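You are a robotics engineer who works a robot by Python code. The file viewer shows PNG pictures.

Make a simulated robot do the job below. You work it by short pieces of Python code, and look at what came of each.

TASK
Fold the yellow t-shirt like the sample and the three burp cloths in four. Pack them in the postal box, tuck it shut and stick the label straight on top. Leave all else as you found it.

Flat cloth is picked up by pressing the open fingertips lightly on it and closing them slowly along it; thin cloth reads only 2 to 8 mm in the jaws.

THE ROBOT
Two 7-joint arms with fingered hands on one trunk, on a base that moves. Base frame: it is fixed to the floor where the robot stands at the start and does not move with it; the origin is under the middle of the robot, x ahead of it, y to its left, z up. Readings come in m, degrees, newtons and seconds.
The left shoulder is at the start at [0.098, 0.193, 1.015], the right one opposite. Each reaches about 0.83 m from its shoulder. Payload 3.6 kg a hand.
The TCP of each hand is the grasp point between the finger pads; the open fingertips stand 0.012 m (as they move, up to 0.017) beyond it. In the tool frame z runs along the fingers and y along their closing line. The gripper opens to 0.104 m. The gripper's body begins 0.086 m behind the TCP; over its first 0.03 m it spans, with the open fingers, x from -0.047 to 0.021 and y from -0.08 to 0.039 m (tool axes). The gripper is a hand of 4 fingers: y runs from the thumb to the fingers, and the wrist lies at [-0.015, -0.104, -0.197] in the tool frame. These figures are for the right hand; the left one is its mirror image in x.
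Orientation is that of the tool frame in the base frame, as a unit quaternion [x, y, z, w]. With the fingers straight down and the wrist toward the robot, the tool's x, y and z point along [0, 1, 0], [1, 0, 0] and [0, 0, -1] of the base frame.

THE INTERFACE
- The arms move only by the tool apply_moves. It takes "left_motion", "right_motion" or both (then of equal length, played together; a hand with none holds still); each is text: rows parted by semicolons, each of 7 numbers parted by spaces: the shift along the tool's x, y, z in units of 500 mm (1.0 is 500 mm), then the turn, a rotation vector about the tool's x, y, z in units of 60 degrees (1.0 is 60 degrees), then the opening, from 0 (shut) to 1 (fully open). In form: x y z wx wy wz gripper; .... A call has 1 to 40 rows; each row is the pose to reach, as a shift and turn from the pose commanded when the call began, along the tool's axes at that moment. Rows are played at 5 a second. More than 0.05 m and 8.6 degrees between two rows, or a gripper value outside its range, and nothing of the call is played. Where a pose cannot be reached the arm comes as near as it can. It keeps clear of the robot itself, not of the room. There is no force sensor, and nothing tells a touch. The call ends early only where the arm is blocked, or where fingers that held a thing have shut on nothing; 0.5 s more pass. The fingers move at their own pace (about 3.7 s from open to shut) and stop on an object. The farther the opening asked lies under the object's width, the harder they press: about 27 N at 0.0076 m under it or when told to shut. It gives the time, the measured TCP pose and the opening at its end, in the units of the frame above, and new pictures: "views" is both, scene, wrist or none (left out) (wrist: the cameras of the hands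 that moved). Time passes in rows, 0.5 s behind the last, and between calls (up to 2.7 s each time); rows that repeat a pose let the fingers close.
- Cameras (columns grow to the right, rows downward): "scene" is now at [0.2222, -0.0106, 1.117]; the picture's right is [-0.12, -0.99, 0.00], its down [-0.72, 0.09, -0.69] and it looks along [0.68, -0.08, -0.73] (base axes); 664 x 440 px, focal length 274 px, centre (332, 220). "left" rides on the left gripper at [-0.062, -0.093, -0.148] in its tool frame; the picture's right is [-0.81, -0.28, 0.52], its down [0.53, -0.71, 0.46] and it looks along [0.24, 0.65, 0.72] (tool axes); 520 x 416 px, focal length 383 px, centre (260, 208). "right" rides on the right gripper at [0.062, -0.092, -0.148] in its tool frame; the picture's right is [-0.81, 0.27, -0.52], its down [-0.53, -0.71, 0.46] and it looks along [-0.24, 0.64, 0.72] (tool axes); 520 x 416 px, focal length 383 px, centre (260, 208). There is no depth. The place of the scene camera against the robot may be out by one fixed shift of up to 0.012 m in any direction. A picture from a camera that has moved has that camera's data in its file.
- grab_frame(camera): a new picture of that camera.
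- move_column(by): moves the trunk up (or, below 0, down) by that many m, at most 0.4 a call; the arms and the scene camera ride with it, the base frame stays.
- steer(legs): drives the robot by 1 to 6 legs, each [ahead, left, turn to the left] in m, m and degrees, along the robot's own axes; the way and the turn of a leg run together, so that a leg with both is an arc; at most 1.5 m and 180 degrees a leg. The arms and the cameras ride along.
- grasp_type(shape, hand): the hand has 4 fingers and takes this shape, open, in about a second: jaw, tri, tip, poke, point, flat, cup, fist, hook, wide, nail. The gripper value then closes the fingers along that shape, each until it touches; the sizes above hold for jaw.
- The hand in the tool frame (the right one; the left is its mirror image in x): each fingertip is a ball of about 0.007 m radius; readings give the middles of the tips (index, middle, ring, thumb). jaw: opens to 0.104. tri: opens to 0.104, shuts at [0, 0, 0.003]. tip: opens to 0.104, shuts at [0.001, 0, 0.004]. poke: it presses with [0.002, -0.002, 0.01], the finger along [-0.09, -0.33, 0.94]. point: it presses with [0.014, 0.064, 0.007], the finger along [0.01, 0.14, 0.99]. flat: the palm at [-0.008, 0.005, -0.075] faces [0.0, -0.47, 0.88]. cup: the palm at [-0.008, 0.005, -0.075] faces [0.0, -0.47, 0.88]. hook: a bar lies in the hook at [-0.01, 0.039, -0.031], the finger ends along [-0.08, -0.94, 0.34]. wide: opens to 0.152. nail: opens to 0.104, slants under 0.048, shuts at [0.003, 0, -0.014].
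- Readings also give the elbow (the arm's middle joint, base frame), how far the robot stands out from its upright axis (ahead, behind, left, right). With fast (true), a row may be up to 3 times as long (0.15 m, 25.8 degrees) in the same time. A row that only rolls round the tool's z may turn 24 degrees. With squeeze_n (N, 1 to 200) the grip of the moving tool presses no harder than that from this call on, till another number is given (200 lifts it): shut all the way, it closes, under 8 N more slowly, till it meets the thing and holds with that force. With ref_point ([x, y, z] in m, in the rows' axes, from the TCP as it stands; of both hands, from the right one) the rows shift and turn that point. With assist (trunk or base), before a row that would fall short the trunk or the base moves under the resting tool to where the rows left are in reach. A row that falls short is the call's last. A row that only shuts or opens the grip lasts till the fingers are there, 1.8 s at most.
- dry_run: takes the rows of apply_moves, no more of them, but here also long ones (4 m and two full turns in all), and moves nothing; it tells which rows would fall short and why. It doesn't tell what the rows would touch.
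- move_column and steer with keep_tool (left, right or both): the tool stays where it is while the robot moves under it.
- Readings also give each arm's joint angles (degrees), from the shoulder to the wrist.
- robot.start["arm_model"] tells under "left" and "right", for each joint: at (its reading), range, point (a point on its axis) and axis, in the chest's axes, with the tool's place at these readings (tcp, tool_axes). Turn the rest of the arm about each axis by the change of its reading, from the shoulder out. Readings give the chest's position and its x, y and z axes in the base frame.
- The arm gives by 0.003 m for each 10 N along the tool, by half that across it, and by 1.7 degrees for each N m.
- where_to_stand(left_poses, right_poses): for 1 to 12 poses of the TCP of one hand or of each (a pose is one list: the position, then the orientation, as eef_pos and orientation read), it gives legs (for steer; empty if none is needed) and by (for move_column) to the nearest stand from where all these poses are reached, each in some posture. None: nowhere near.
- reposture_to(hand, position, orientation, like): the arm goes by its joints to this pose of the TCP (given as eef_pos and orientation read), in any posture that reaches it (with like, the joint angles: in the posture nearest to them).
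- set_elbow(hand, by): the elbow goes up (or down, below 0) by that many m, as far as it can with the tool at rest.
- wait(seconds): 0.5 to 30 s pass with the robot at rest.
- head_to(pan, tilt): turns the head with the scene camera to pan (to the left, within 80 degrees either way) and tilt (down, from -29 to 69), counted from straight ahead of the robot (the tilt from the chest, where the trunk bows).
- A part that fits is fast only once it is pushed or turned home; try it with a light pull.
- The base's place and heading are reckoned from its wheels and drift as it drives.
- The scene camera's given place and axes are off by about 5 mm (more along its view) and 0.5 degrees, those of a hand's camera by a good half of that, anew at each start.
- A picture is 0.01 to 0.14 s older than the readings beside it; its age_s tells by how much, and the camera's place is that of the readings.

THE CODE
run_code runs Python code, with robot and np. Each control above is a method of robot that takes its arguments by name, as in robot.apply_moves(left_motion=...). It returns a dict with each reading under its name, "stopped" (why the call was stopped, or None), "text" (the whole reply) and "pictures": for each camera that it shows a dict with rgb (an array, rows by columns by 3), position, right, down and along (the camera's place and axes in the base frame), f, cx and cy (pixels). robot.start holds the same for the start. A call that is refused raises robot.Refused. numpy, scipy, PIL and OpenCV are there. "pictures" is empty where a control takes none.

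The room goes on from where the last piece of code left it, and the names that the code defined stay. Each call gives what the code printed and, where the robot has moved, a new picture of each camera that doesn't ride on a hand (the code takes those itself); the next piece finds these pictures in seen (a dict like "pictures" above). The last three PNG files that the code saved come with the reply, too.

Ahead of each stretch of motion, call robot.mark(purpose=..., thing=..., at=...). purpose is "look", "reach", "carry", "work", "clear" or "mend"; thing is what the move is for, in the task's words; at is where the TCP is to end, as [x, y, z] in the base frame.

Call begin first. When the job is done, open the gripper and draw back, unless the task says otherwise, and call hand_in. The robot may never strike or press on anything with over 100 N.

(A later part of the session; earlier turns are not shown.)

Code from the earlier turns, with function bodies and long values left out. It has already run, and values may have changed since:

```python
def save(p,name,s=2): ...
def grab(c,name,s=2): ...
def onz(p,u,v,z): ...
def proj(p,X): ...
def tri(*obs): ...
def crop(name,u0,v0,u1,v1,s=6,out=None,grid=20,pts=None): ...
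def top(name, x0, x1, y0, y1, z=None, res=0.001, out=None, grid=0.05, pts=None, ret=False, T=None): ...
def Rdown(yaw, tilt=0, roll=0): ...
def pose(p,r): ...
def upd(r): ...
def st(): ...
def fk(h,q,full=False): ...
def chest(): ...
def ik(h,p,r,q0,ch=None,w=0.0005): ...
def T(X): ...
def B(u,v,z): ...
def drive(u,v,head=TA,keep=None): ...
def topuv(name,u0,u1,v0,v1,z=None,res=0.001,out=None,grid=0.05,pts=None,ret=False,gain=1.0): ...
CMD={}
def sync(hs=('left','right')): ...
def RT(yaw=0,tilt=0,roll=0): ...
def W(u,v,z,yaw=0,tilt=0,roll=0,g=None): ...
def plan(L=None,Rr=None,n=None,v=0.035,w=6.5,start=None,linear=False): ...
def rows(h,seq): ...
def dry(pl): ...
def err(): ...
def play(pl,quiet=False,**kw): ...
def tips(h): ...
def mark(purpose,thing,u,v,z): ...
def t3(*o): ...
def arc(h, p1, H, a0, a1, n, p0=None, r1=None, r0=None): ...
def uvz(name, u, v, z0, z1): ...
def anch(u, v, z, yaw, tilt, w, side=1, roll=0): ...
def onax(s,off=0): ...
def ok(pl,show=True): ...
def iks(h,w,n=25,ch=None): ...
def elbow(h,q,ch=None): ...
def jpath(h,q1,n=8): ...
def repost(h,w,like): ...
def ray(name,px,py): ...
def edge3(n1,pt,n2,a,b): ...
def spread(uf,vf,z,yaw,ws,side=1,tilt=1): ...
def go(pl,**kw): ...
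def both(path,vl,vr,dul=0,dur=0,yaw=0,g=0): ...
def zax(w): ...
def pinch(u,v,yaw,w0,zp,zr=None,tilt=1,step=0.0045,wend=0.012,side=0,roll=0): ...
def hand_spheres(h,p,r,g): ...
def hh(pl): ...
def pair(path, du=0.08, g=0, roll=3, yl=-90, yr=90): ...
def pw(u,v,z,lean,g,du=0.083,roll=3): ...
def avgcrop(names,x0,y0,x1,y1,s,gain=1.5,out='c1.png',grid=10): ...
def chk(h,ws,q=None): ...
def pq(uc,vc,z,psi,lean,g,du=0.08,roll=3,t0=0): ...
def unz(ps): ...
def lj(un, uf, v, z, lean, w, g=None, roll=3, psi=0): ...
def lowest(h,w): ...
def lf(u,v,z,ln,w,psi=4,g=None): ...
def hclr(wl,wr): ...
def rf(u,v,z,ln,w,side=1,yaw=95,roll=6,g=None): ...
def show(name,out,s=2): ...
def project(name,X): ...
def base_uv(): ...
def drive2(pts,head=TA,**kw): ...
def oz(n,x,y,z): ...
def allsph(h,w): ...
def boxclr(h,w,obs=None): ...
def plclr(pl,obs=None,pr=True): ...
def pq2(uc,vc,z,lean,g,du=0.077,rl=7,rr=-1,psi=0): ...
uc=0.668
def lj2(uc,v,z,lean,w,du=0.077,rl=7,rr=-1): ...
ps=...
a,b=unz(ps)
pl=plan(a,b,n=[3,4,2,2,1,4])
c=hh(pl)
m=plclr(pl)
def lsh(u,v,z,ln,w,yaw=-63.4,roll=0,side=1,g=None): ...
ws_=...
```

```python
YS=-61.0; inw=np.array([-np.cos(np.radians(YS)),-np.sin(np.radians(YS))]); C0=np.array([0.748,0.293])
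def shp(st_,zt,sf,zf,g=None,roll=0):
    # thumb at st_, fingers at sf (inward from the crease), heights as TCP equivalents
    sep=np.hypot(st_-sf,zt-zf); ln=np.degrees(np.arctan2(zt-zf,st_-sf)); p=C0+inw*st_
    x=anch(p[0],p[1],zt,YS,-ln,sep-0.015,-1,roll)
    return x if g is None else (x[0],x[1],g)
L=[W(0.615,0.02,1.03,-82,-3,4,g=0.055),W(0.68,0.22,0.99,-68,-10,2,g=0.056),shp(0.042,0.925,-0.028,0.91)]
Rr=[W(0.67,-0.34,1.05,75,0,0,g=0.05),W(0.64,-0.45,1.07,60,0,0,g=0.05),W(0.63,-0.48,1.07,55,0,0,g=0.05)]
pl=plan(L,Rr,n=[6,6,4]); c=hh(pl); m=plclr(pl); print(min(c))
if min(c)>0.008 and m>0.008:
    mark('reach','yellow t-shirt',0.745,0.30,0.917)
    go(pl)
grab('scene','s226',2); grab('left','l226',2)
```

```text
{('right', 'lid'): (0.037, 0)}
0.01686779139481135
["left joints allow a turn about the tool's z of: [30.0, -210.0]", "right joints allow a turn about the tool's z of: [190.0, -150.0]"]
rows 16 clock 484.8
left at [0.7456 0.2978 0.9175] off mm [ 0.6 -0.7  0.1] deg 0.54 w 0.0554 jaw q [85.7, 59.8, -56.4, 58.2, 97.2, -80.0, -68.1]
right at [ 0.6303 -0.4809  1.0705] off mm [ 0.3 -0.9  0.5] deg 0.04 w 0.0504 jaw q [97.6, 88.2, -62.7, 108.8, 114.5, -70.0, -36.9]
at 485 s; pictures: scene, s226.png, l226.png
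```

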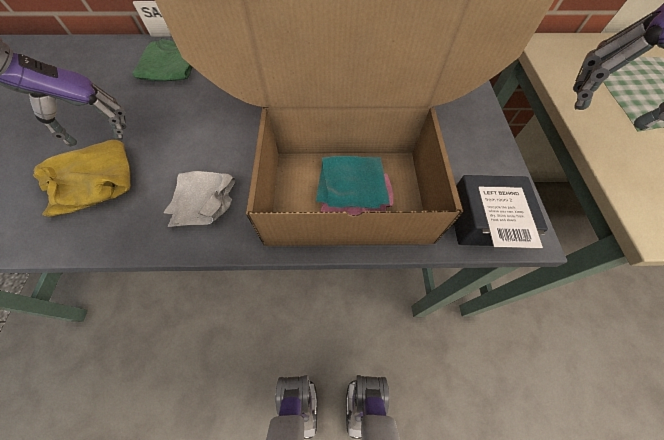

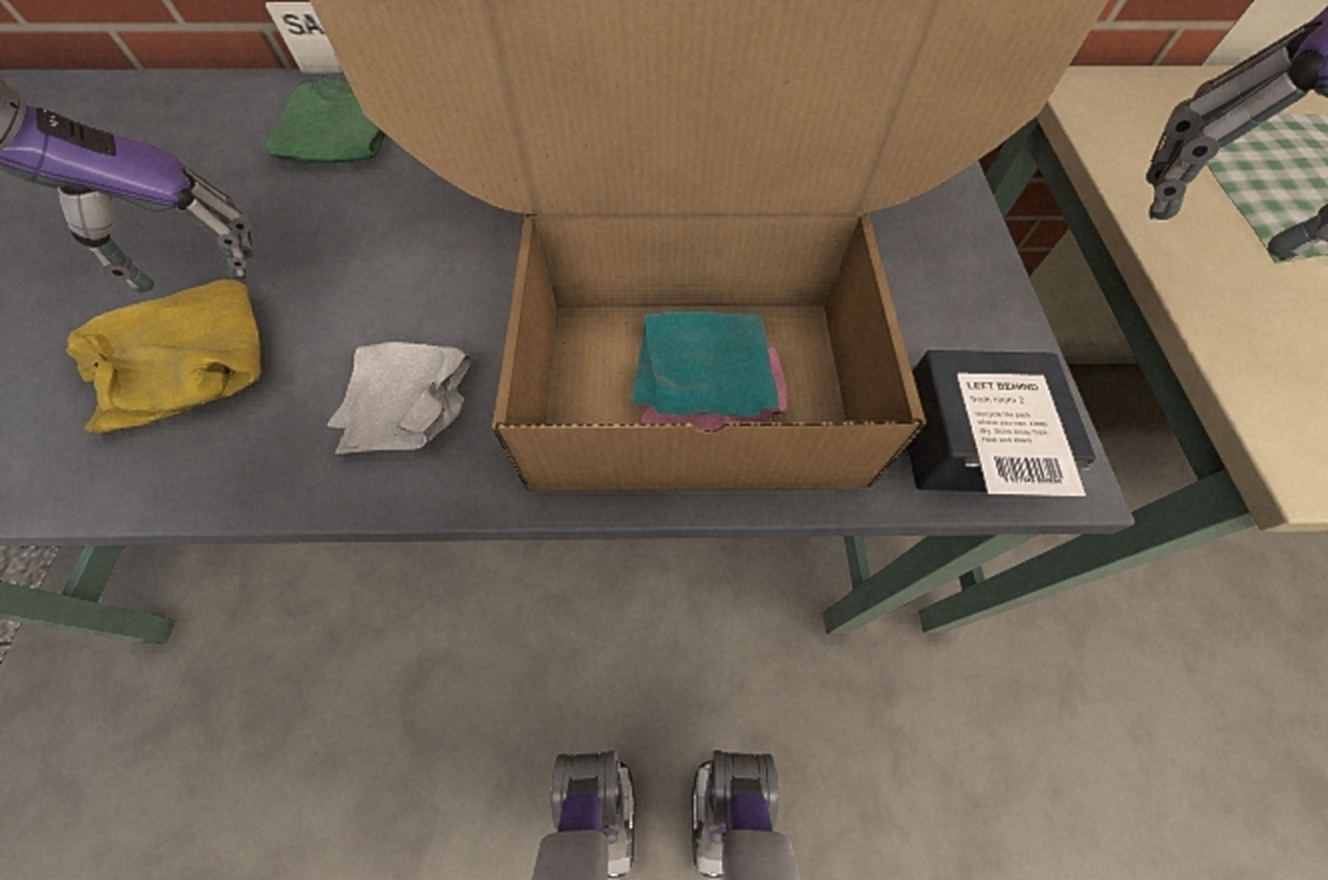

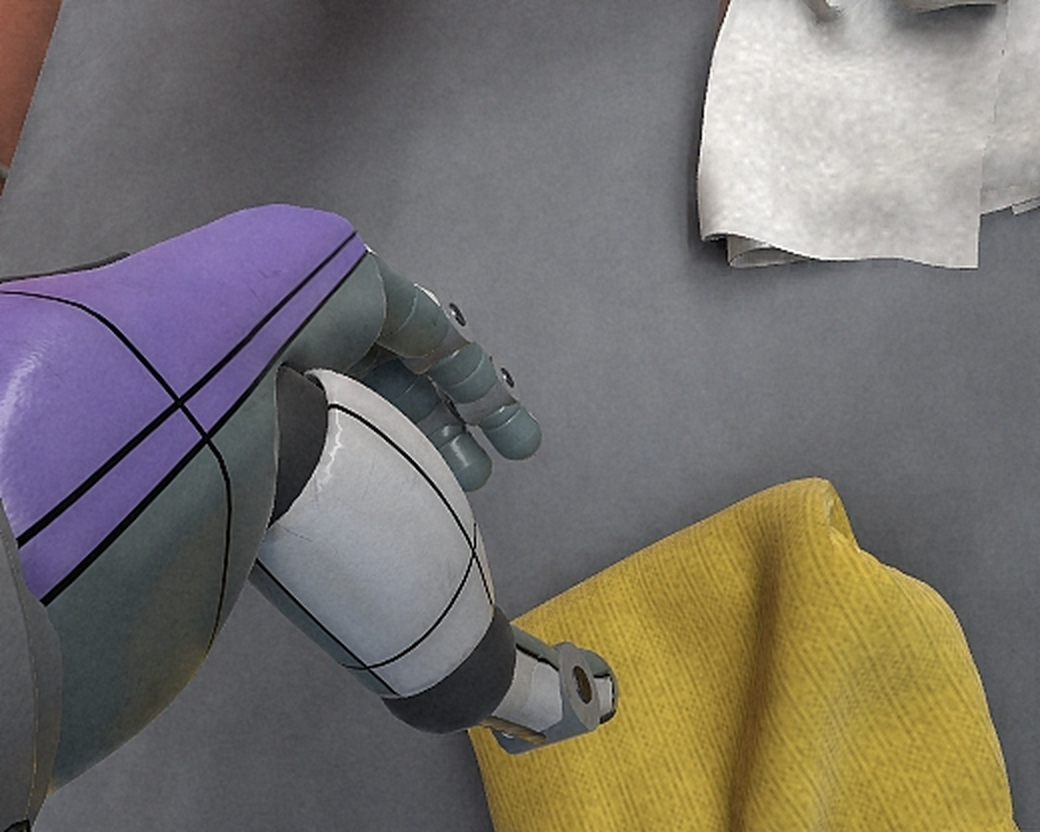

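```python
for x,y in ((258,312),(300,290),(350,263),(410,239),(235,365)):
    print(x,y,[np.round(T(onz('l226',x,y,z))[:2],4) for z in (0.835,0.845,0.855)], [round(float((T(onz('l226',x,y,z))[:2]-C0)@inw),4) for z in (0.835,0.845,0.855)])
print(t3(('l226',414,240),('s226',130,187)))
print(edge3('l226',(300,290),'s226',(124,145),(131,172)))
```

```text
258 312 [array([0.7882, 0.3074]), array([0.7831, 0.308 ]), array([0.778 , 0.3085])] [-0.0069, -0.0039, -0.001]
300 290 [array([0.7573, 0.2919]), array([0.7535, 0.293 ]), array([0.7496, 0.2942])] [-0.0055, -0.0026, 0.0003]
350 263 [array([0.7231, 0.2741]), array([0.7206, 0.276 ]), array([0.7182, 0.2779])] [-0.0045, -0.0016, 0.0012]
410 239 [array([0.6856, 0.2598]), array([0.6846, 0.2623]), array([0.6837, 0.2648])] [0.0013, 0.0039, 0.0065]
235 365 [array([0.8033, 0.3434]), array([0.7976, 0.3425]), array([0.7919, 0.3416])] [0.0173, 0.0192, 0.0212]
(array([0.6857, 0.2606, 0.8427]), [0.0035, 0.0035])
[0.7583 0.2916 0.8325]
at 485 s; pictures: none, as the robot has not moved
```

```python
L=[shp(0.038,0.865,-0.03,0.852),shp(0.038,0.846,-0.03,0.8325)]; n=[2,2]
for sf in np.arange(-0.025,0.0151,0.005):
    L.append(shp(0.038,0.846,sf,0.8325)); n.append(1)
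for i in range(4): L.append(shp(0.038,0.848,0.016,0.835,g=0)); n.append(1)
p=C0+inw*0.035; L.append(W(p[0],p[1],0.87,YS,-24,0,g=0)); n.append(2)
p=C0+inw*0.06; L.append(W(p[0],p[1],0.915,YS,-14,0,g=0)); n.append(3)
pl=plan(L,None,n=n)
mark('reach','yellow t-shirt',0.735,0.317,0.842)
go(pl,squeeze_n=18)
grab('scene','s227',0); grab('left','l227',2)
crop('s227',0,60,200,240,6,out='c1.png',grid=0)
```

```text
["left joints allow a turn about the tool's z of: [20.0, -210.0]"]
rows 22 clock 489.6
left at [0.7189 0.3446 0.9152] off mm [ 0.  -0.8  0.2] deg 0.29 w 0.0 jaw q [84.9, 63.8, -56.9, 56.1, 98.1, -81.3, -73.6]
right at [ 0.63   -0.4808  1.0704] off mm [ 0.  -0.8  0.4] deg 0.04 w 0.0504 jaw q [97.7, 88.1, -62.7, 108.8, 114.5, -70.1, -36.8]
at 490 s; pictures: scene, l227.png, c1.png
```

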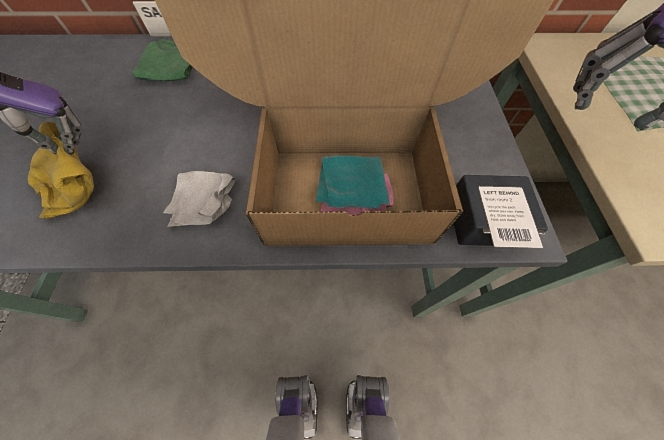

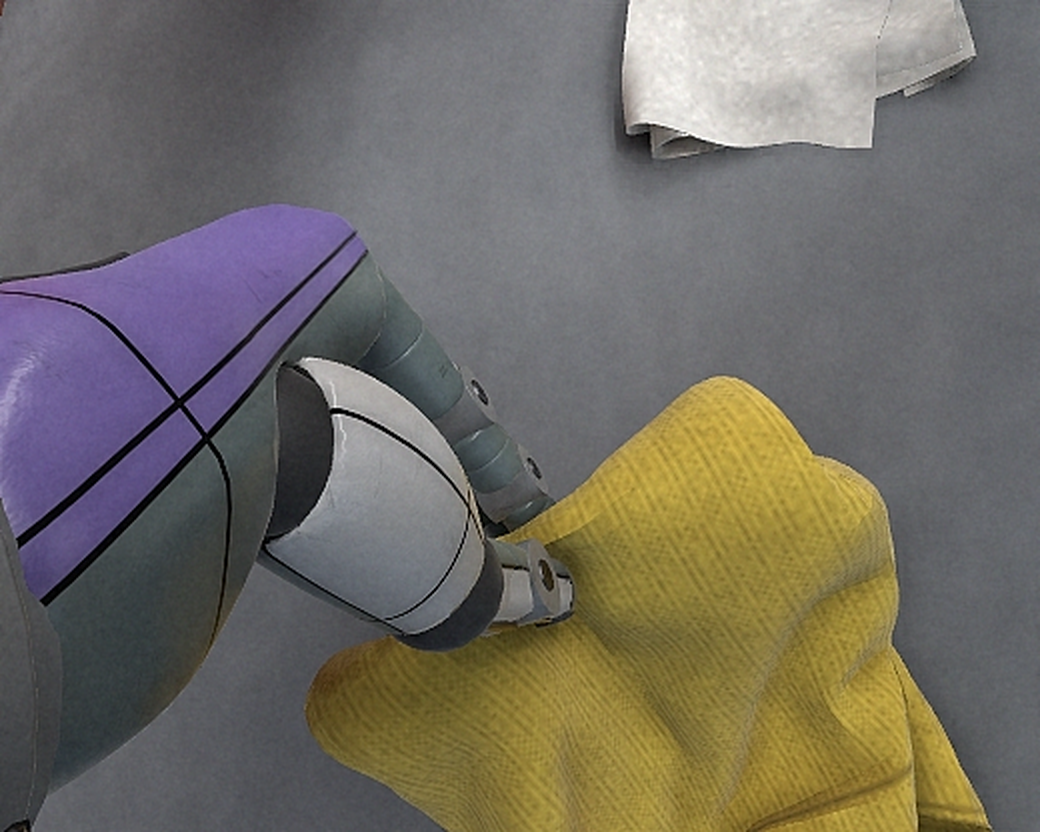

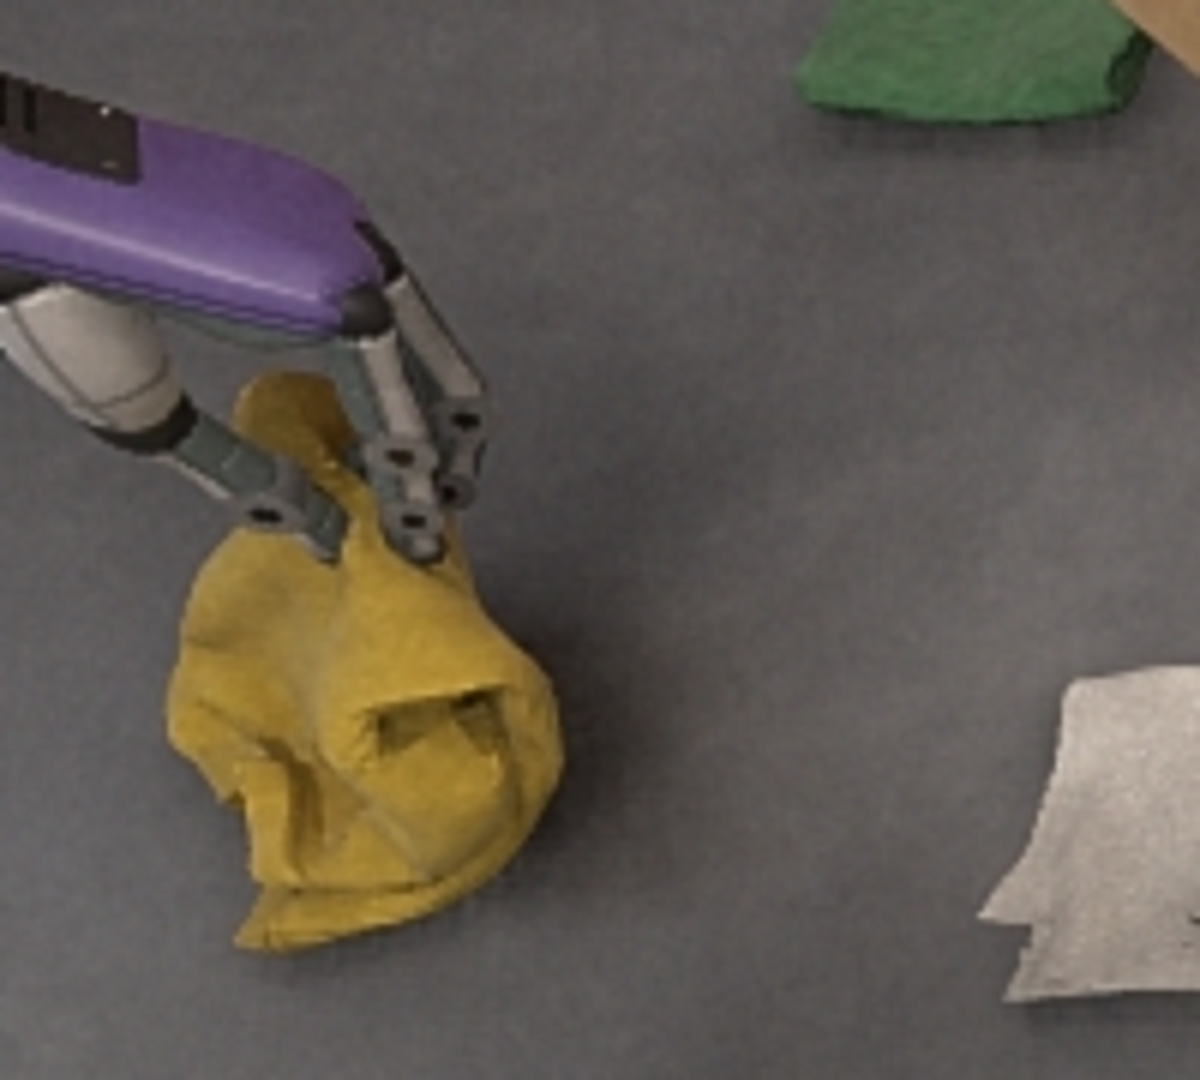

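```python
L=[W(0.695,0.375,0.975,-66,-6,0,g=0),W(0.675,0.33,1.045,-78,0,0,g=0),W(0.665,0.22,1.10,-90,0,0,g=0)]
chk('left',L)
pl=plan(L,None,n=[3,4,5]); m=plclr(pl)
mark('carry','yellow t-shirt',0.665,0.22,1.10)
go(pl)
grab('scene','s228',2); grab('left','l228',2)
```

```text
left [0.695 0.375 0.975] [ 89.  68. -53.  50. 105. -92. -85.] 0.0
left [0.675 0.33  1.045] [  92.   71.  -50.   60.  112. -102.  -84.] 0.0
left [0.665 0.22  1.1  ] [  96.   69.  -49.   81.  117. -103.  -69.] 0.0
{}
["left joints allow a turn about the tool's z of: [100.0, -150.0]"]
rows 12 clock 492.7
left at [0.665  0.2197 1.1001] off mm [ 0.  -0.3  0.1] deg 0.3 w 0.0 jaw q [97.0, 69.6, -50.0, 81.5, 117.4, -102.8, -69.5]
right at [ 0.6301 -0.4806  1.0704] off mm [ 0.1 -0.6  0.4] deg 0.12 w 0.0504 jaw q [97.6, 88.1, -62.8, 108.8, 114.5, -70.0, -36.9]
at 494 s; pictures: scene, s228.png, l228.png
```

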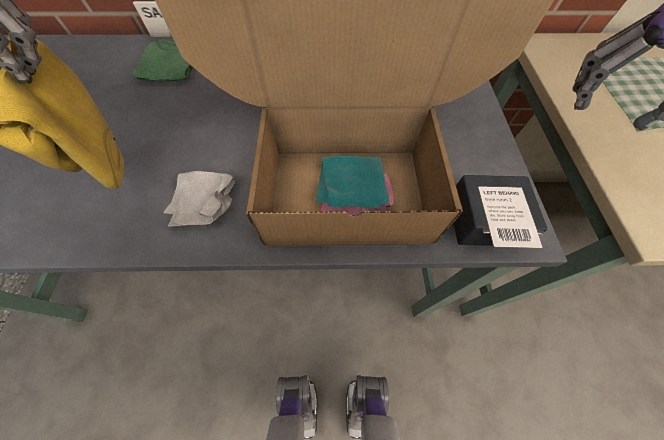

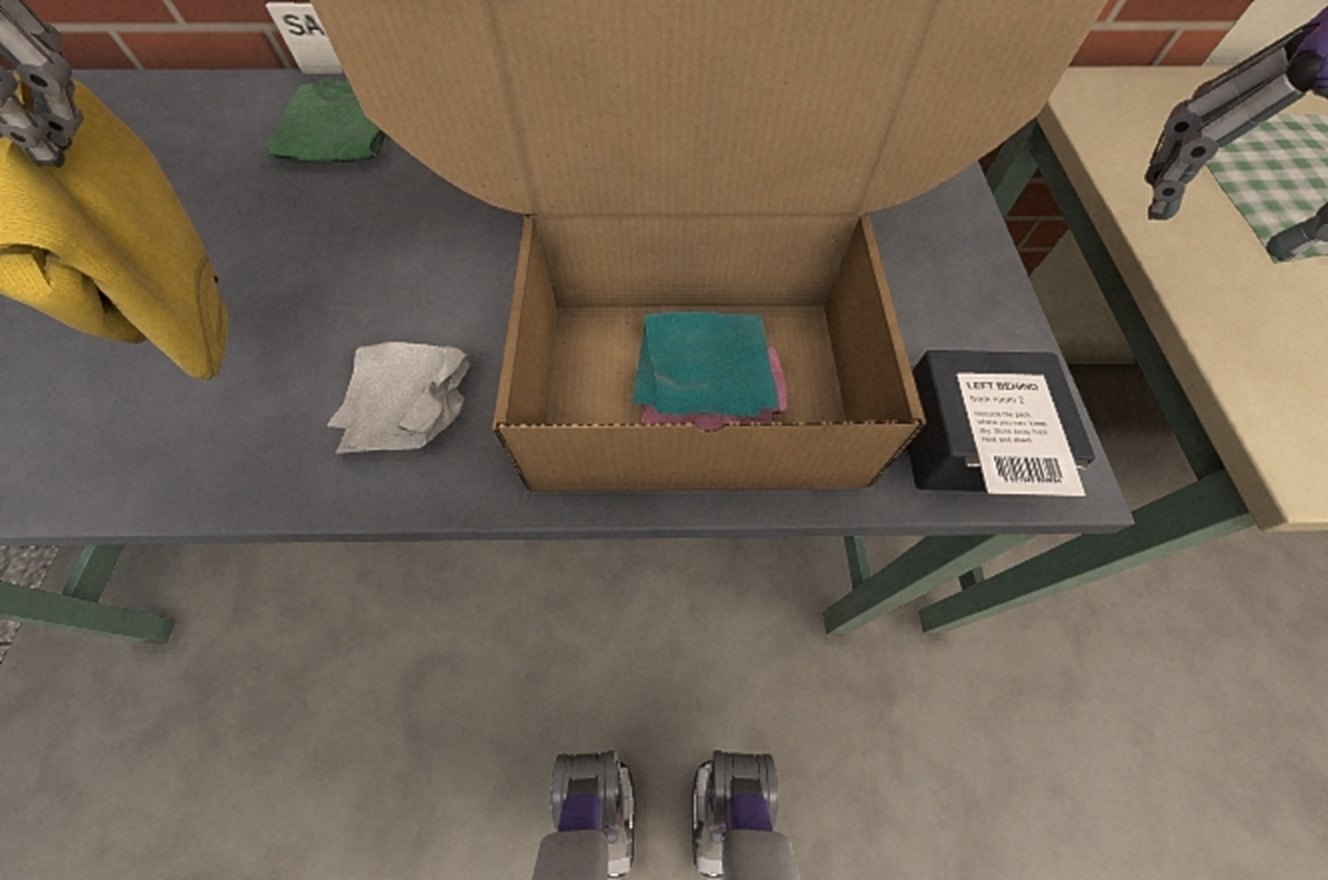

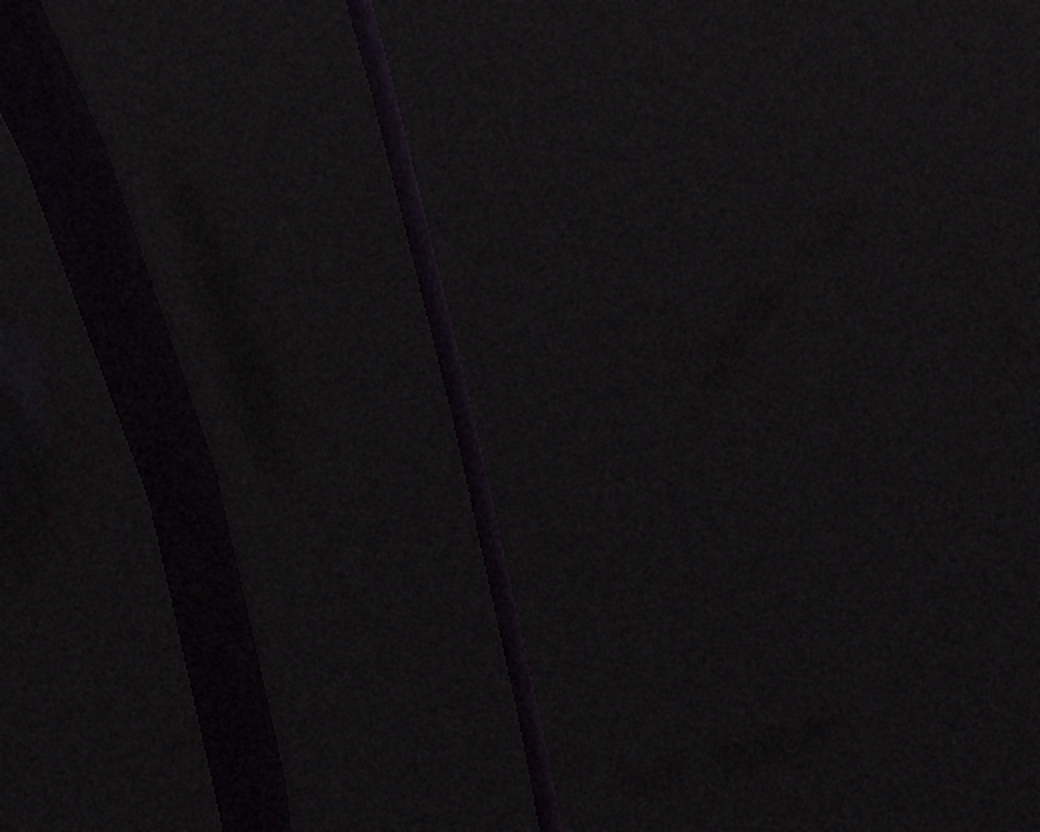

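```python
L=[W(0.672,0.10,1.14,-90,0,0,g=0),W(0.68,-0.06,1.14,-90,0,0,g=0),W(0.683,-0.2,1.11,-90,0,0,g=0)]
chk('left',L)
pl=plan(L,None,n=[4,5,5]); m=plclr(pl)
pl2=dict(pl); pl2['right']=[tuple(CMD['right'])]*len(pl['left']); print(min(hh(pl2)))
mark('carry','yellow t-shirt',0.683,-0.2,1.11)
go(pl)
grab('scene','s229',2); grab('left','l229',2); grab('right','r229',2)
```

```text
left [0.672 0.1   1.14 ] [103.  60. -51.  93. 117. -97. -49.] 0.0
left [ 0.68 -0.06  1.14] [107.  41. -57.  99. 108. -87. -29.] 0.0
left [ 0.683 -0.2    1.11 ] [108.  22. -64.  93.  98. -79. -19.] 0.0
{}
0.1756985684411278
["left joints allow a turn about the tool's z of: [90.0, -210.0]"]
rows 14 clock 497.7
left at [ 0.6826 -0.2005  1.1098] off mm [-0.4 -0.5 -0.2] deg 0.19 w 0.0 jaw q [108.1, 22.0, -64.1, 93.1, 97.5, -78.9, -18.9]
right at [ 0.6301 -0.4803  1.0703] off mm [ 0.1 -0.3  0.3] deg 0.12 w 0.0504 jaw q [97.6, 88.1, -62.8, 108.8, 114.5, -70.0, -36.8]
at 500 s; pictures: scene, s229.png, l229.png, r229.png
```

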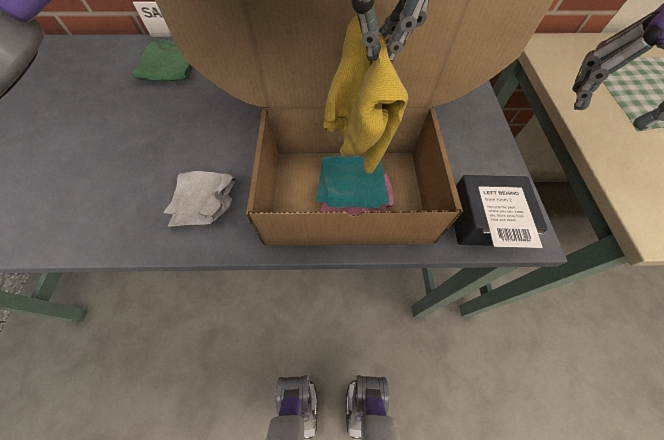

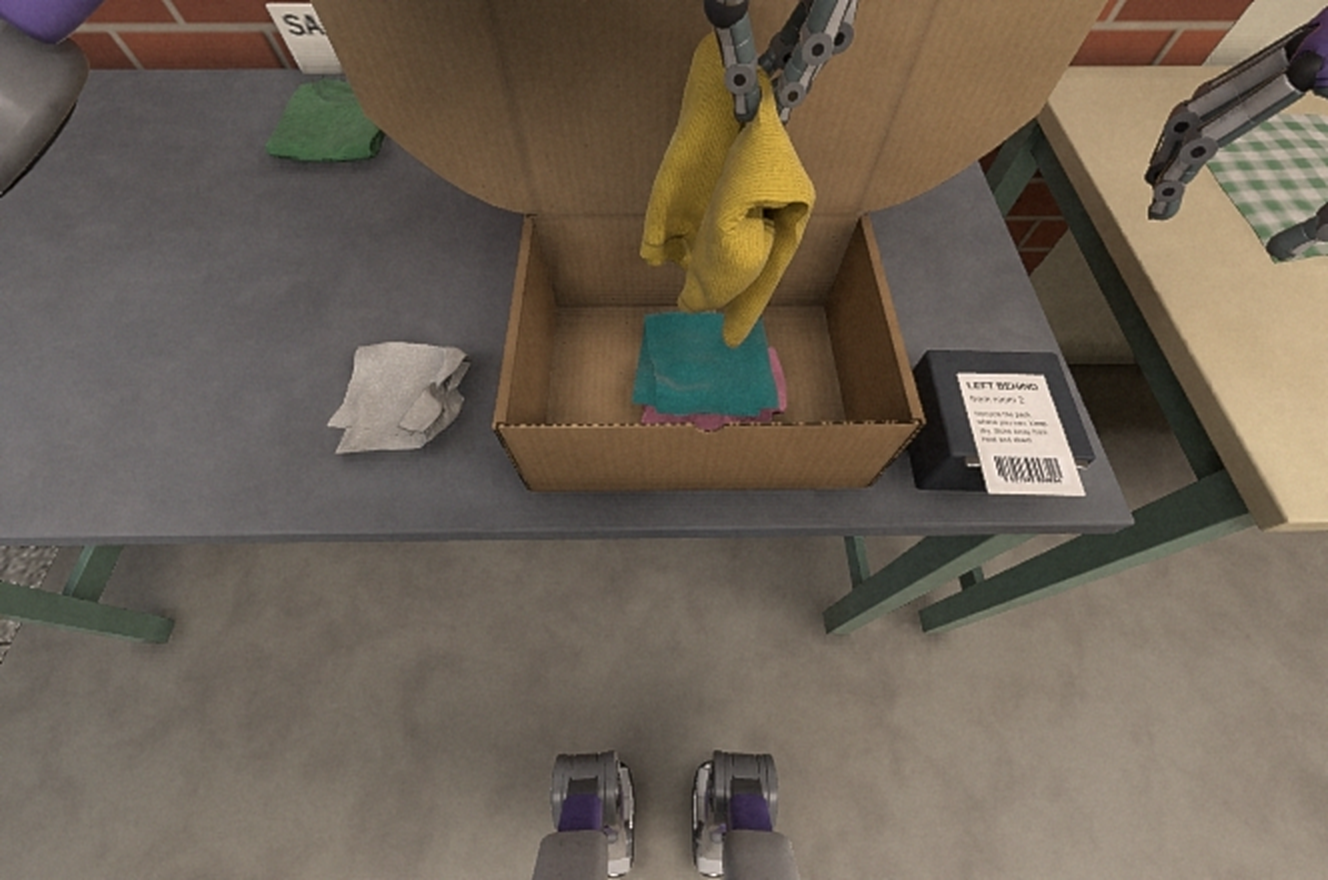

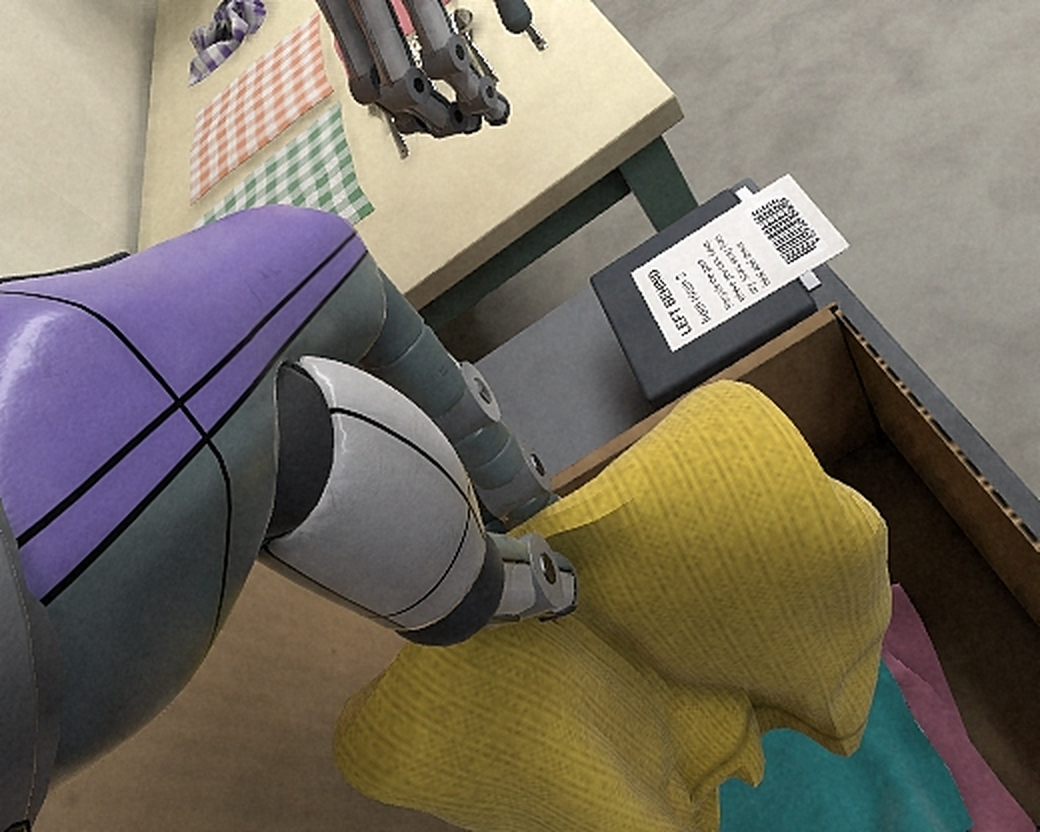

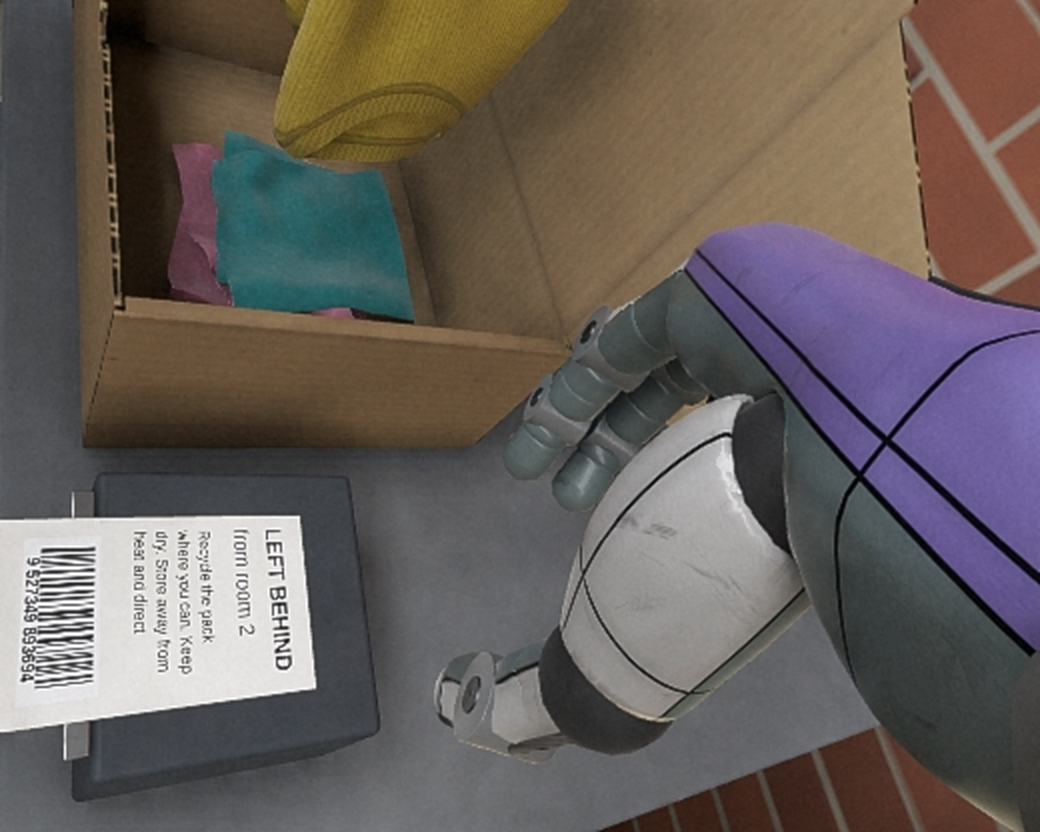

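```python
for i in range(4): grab('scene','s229_%d'%i,0); grab('right','r229_%d'%i,0)
avgcrop(['s229_%d'%i for i in range(4)],305,0,435,185,6,1.4,'c1.png',10)
avgcrop(['r229_%d'%i for i in range(4)],120,0,300,100,7,1.5,'c2.png',10)
print('near bottom',t3(('r229',139,70),('s229',367,173)))
print('crease near',t3(('l229',362,190),('s229',408,98)))
print('crease far',t3(('l229',168,375),('s229',352,18)))
print('hem near',t3(('l229',424,377),('s229',341,153)))
```

```text
near bottom (array([ 0.648 , -0.205 ,  0.9292]), [0.0022, 0.0022])
crease near (array([ 0.6204, -0.2266,  1.0976]), [0.0015, 0.0015])
crease far (array([ 0.7308, -0.1728,  1.1249]), [0.0024, 0.0024])
hem near (array([ 0.6518, -0.16  ,  0.9778]), [0.0003, 0.0003])
at 502 s; pictures: c1.png, c2.png
```

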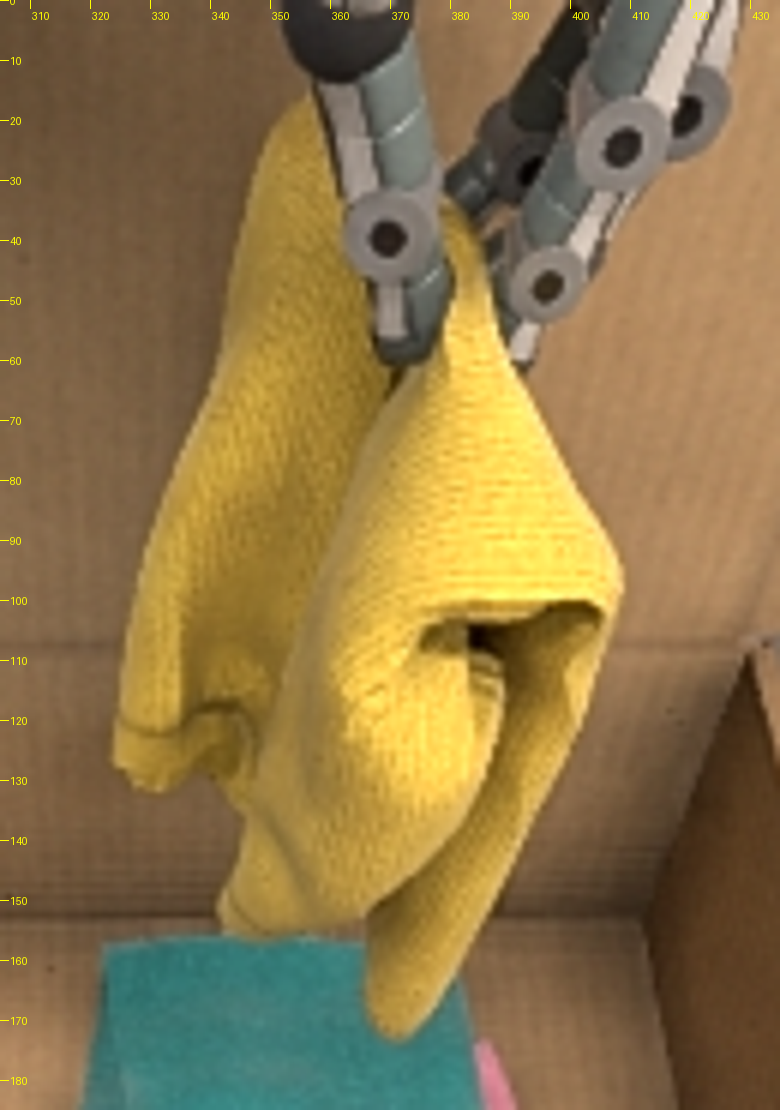

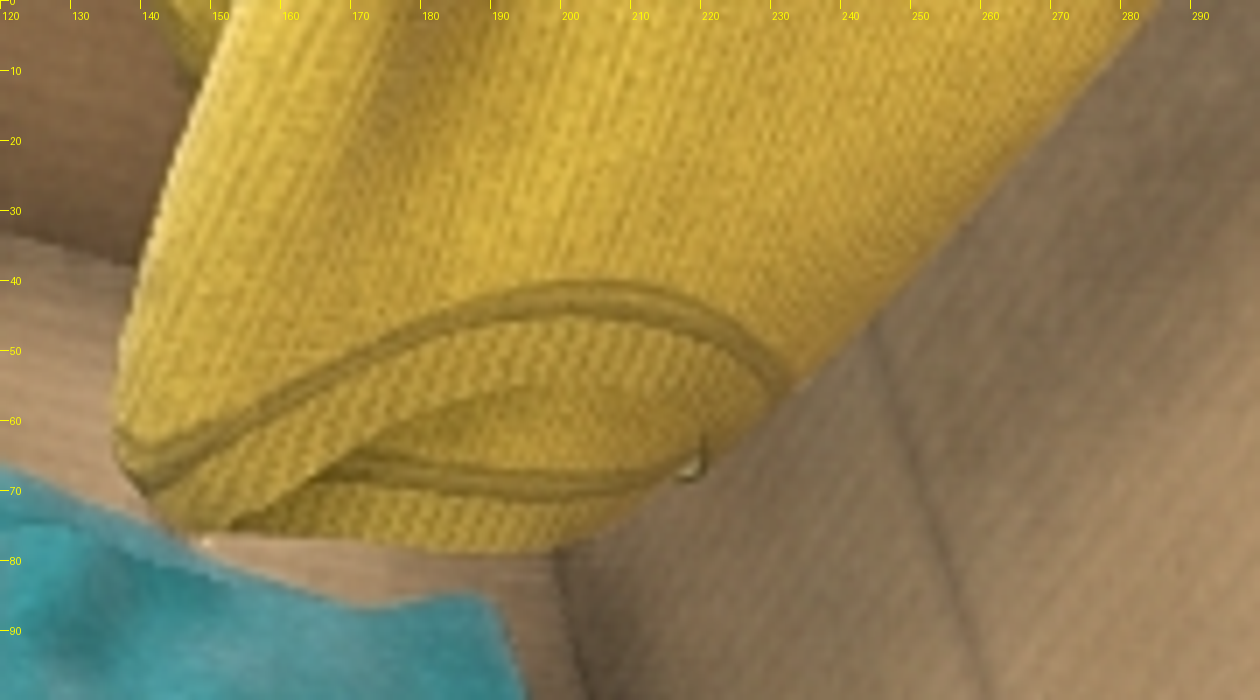

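```python
from scipy.spatial.transform import Rotation as Rot
UAX=B(1,0,0)-B(0,0,0); VAX=B(0,1,0)-B(0,0,0)
def Wl(u,v,z,yaw,lean,g,rollv=0):
    # lean about the table's u axis; lean>0: tips point to the right (-v)
    p,r,gg=W(u,v,z,yaw,0,0,g=g)
    return p,Rot.from_rotvec(-np.radians(lean)*UAX)*r,gg
print(T(Wl(0,0,0,-90,20,0)[1].apply([0,0,1]))-T(np.zeros(3)))
uu=0.677
L=[Wl(uu,-0.27,1.10,-110,0,0),Wl(uu,-0.292,1.062,-113,0,0),Wl(uu,-0.278,1.03,-113,3,0),Wl(uu,-0.247,0.995,-113,8,0),Wl(uu,-0.183,0.937,-110,16,0),Wl(uu,-0.132,0.899,-106,22,0),Wl(uu,-0.110,0.886,-104,22,0)]
chk('left',L)
pl=plan(L,None,n=[3,2,2,2,4,3,2]); m=plclr(pl)
pl2=dict(pl); pl2['right']=[tuple(CMD['right'])]*len(pl['left']); print(min(hh(pl2)))
print(ok(pl))
```

```text
[-0.     -0.342  -0.9397]
left [ 0.677 -0.27   1.1  ] [109.   6. -65.  75. 102. -84. -41.] 0.0
left [ 0.677 -0.292  1.062] [106.   3. -67.  71. 101. -83. -46.] 0.0
left [ 0.677 -0.278  1.03 ] [100.   7. -67.  76. 100. -79. -48.] 0.0
left [ 0.677 -0.247  0.995] [ 93.  15. -65.  82. 100. -75. -53.] 0.0
left [ 0.677 -0.183  0.937] [ 81.  27. -61.  88. 103. -69. -65.] 0.0
left [ 0.677 -0.132  0.899] [ 72.  35. -56.  88. 109. -66. -76.] 0.0
left [ 0.677 -0.11   0.886] [ 70.  37. -55.  87. 110. -66. -78.] 0.0
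{('left', 'left'): (-0.016, 17), ('left', 'lid'): (0.004, 8)}
0.07560349315233993
True
at 502 s; pictures: scene
```

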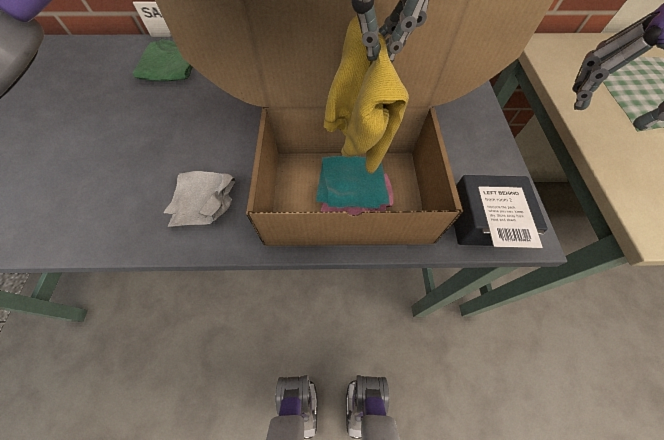

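```python
def Wl(u,v,z,yaw,lean,g,fwd=0):
    p,r,gg=W(u,v,z,yaw,0,0,g=g)
    return p,Rot.from_rotvec(-np.radians(lean)*UAX)*Rot.from_rotvec(-np.radians(fwd)*VAX)*r,gg
print(T(Wl(0,0,0,-90,0,0,10)[1].apply([0,0,1])))
uu=0.675
L=[Wl(uu,-0.27,1.10,-108,0,0,2),Wl(uu,-0.294,1.062,-111,0,0,3),Wl(uu,-0.281,1.03,-111,3,0,3),Wl(uu,-0.250,0.995,-111,8,0,3),Wl(uu,-0.187,0.937,-109,14,0,3),Wl(uu,-0.138,0.899,-106,14,0,2),Wl(uu,-0.118,0.886,-104,10,0,2)]
pl=plan(L,None,n=[3,2,2,2,4,3,2]); m=plclr(pl)
if m>0.008:
    mark('carry','yellow t-shirt',uu,-0.118,0.886)
    go(pl)
    grab('scene','s230',0); grab('left','l230',2); grab('right','r230',2)
    crop('s230',240,90,470,250,6,out='c1.png',grid=0)
```

```text
[ 0.1736 -0.     -0.9848]
{('left', 'left'): (0.011, 17), ('left', 'lid'): (0.019, 5)}
["left joints allow a turn about the tool's z of: [140.0, -140.0]"]
rows 18 clock 506.0
left at [ 0.6746 -0.1187  0.8864] off mm [-0.4 -0.7  0.4] deg 0.21 w 0.0 jaw q [76.9, 36.5, -63.4, 92.9, 98.6, -64.9, -63.5]
right at [ 0.6299 -0.4806  1.0703] off mm [-0.1 -0.6  0.3] deg 0.04 w 0.0504 jaw q [97.5, 88.1, -62.8, 108.8, 114.5, -69.9, -36.9]
at 506 s; pictures: scene, l230.png, r230.png, c1.png
```

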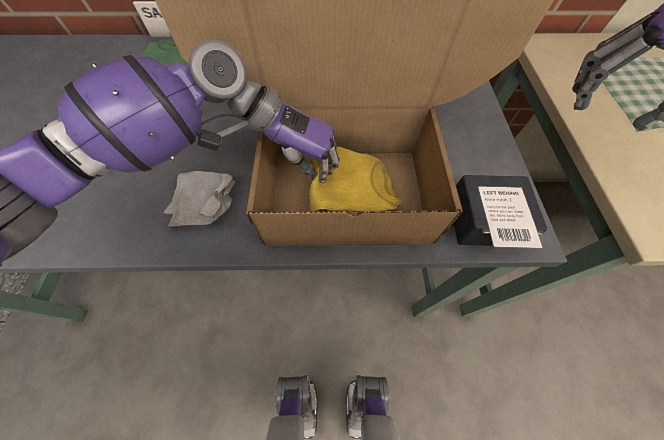

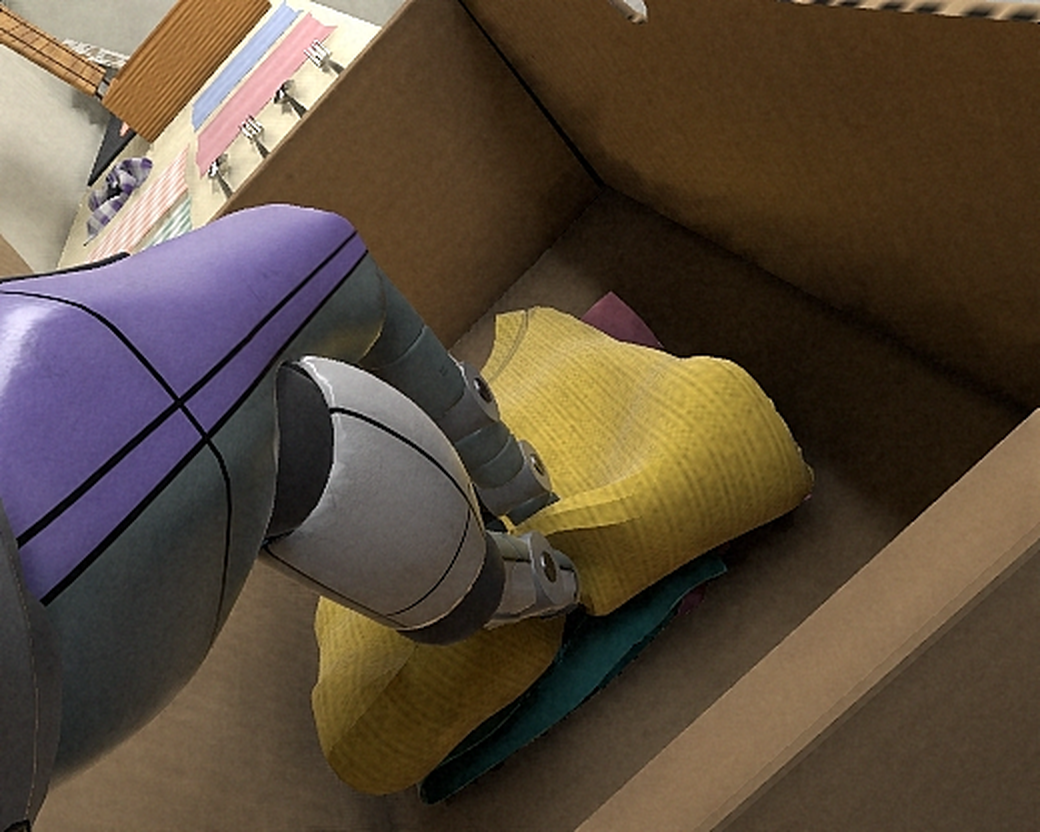

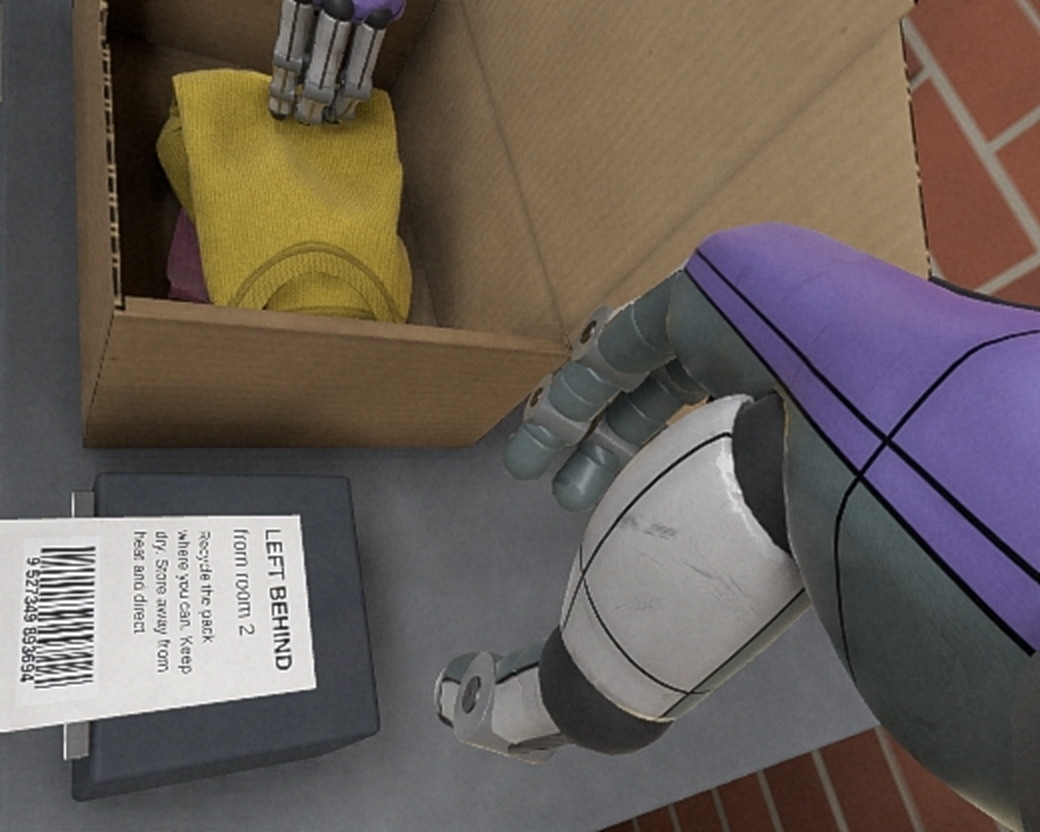

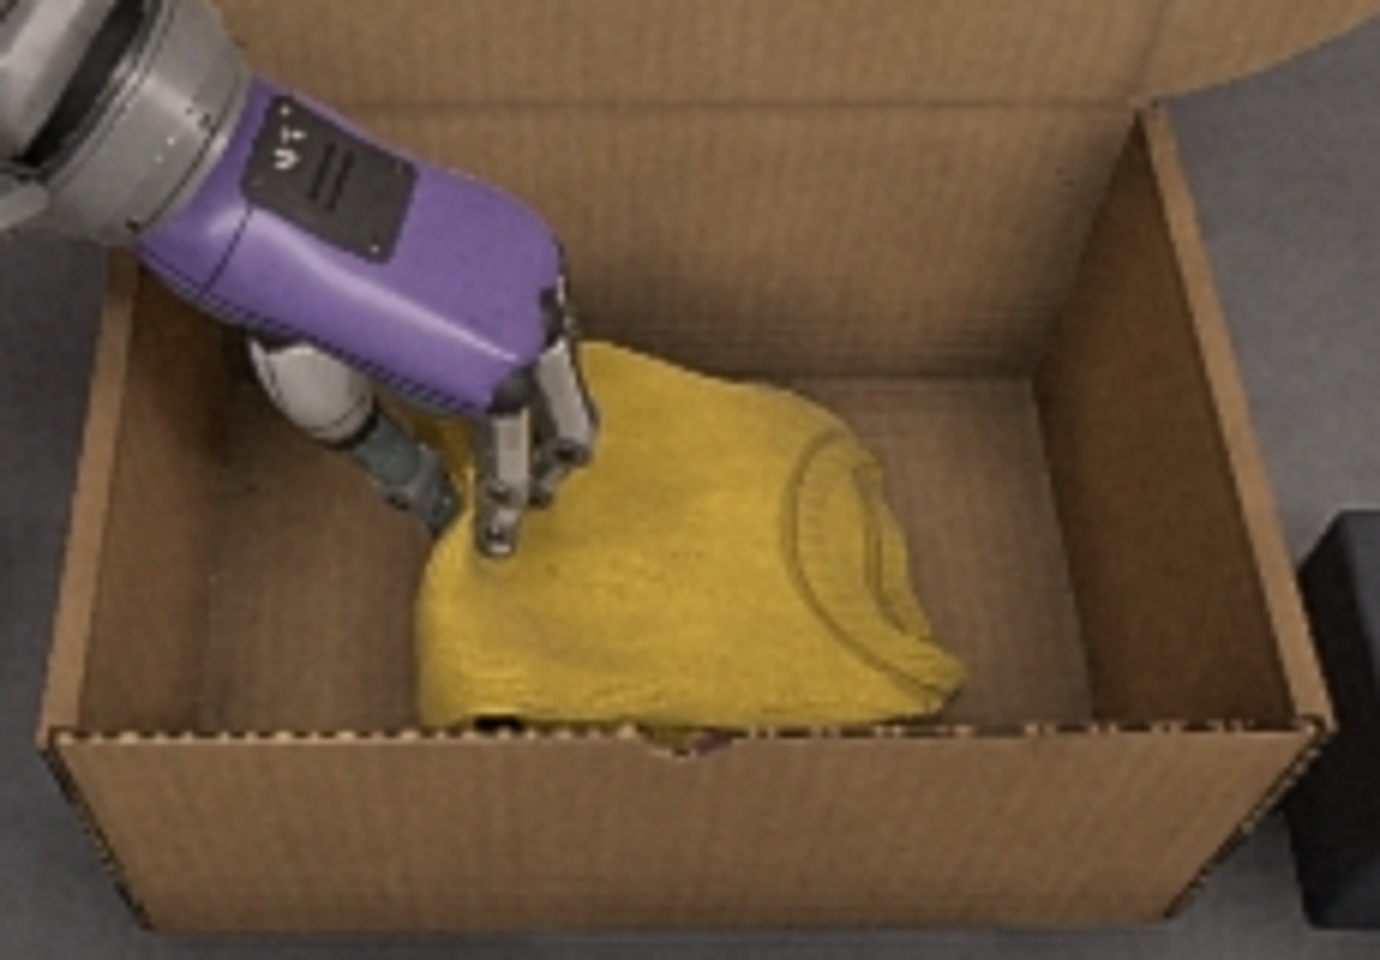

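```python
L=[Wl(uu,-0.116,0.884,-104,5,0.018,2),Wl(uu,-0.108,0.885,-103,-2,0.04,2),Wl(uu,-0.100,0.90,-102,-4,0.045,2),Wl(uu-0.005,-0.105,0.95,-98,-2,0.045,2),Wl(0.655,-0.09,1.02,-88,0,0.045,0)]
pl=plan(L,None,n=[3,4,2,2,3]); m=plclr(pl)
if m>0.008:
    mark('clear','yellow t-shirt',0.655,-0.09,1.02)
    go(pl)
    grab('scene','s231',0); grab('left','l231',2); grab('right','r231',2)
    crop('s231',240,90,470,250,6,out='c1.png',grid=0)
```

```text
{('left', 'left'): (0.009, 8), ('left', 'lid'): (0.027, 0)}
["left joints allow a turn about the tool's z of: [160.0, -210.0]"]
rows 14 clock 509.5
left at [ 0.655  -0.0901  1.0202] off mm [-0.  -0.1  0.2] deg 0.33 w 0.0437 jaw q [92.9, 43.7, -61.8, 110.3, 96.0, -73.6, -26.1]
right at [ 0.6299 -0.4805  1.0702] off mm [-0.1 -0.5  0.2] deg 0.04 w 0.0504 jaw q [97.6, 88.1, -62.8, 108.8, 114.5, -70.0, -36.9]
at 509 s; pictures: scene, l231.png, r231.png, c1.png
```

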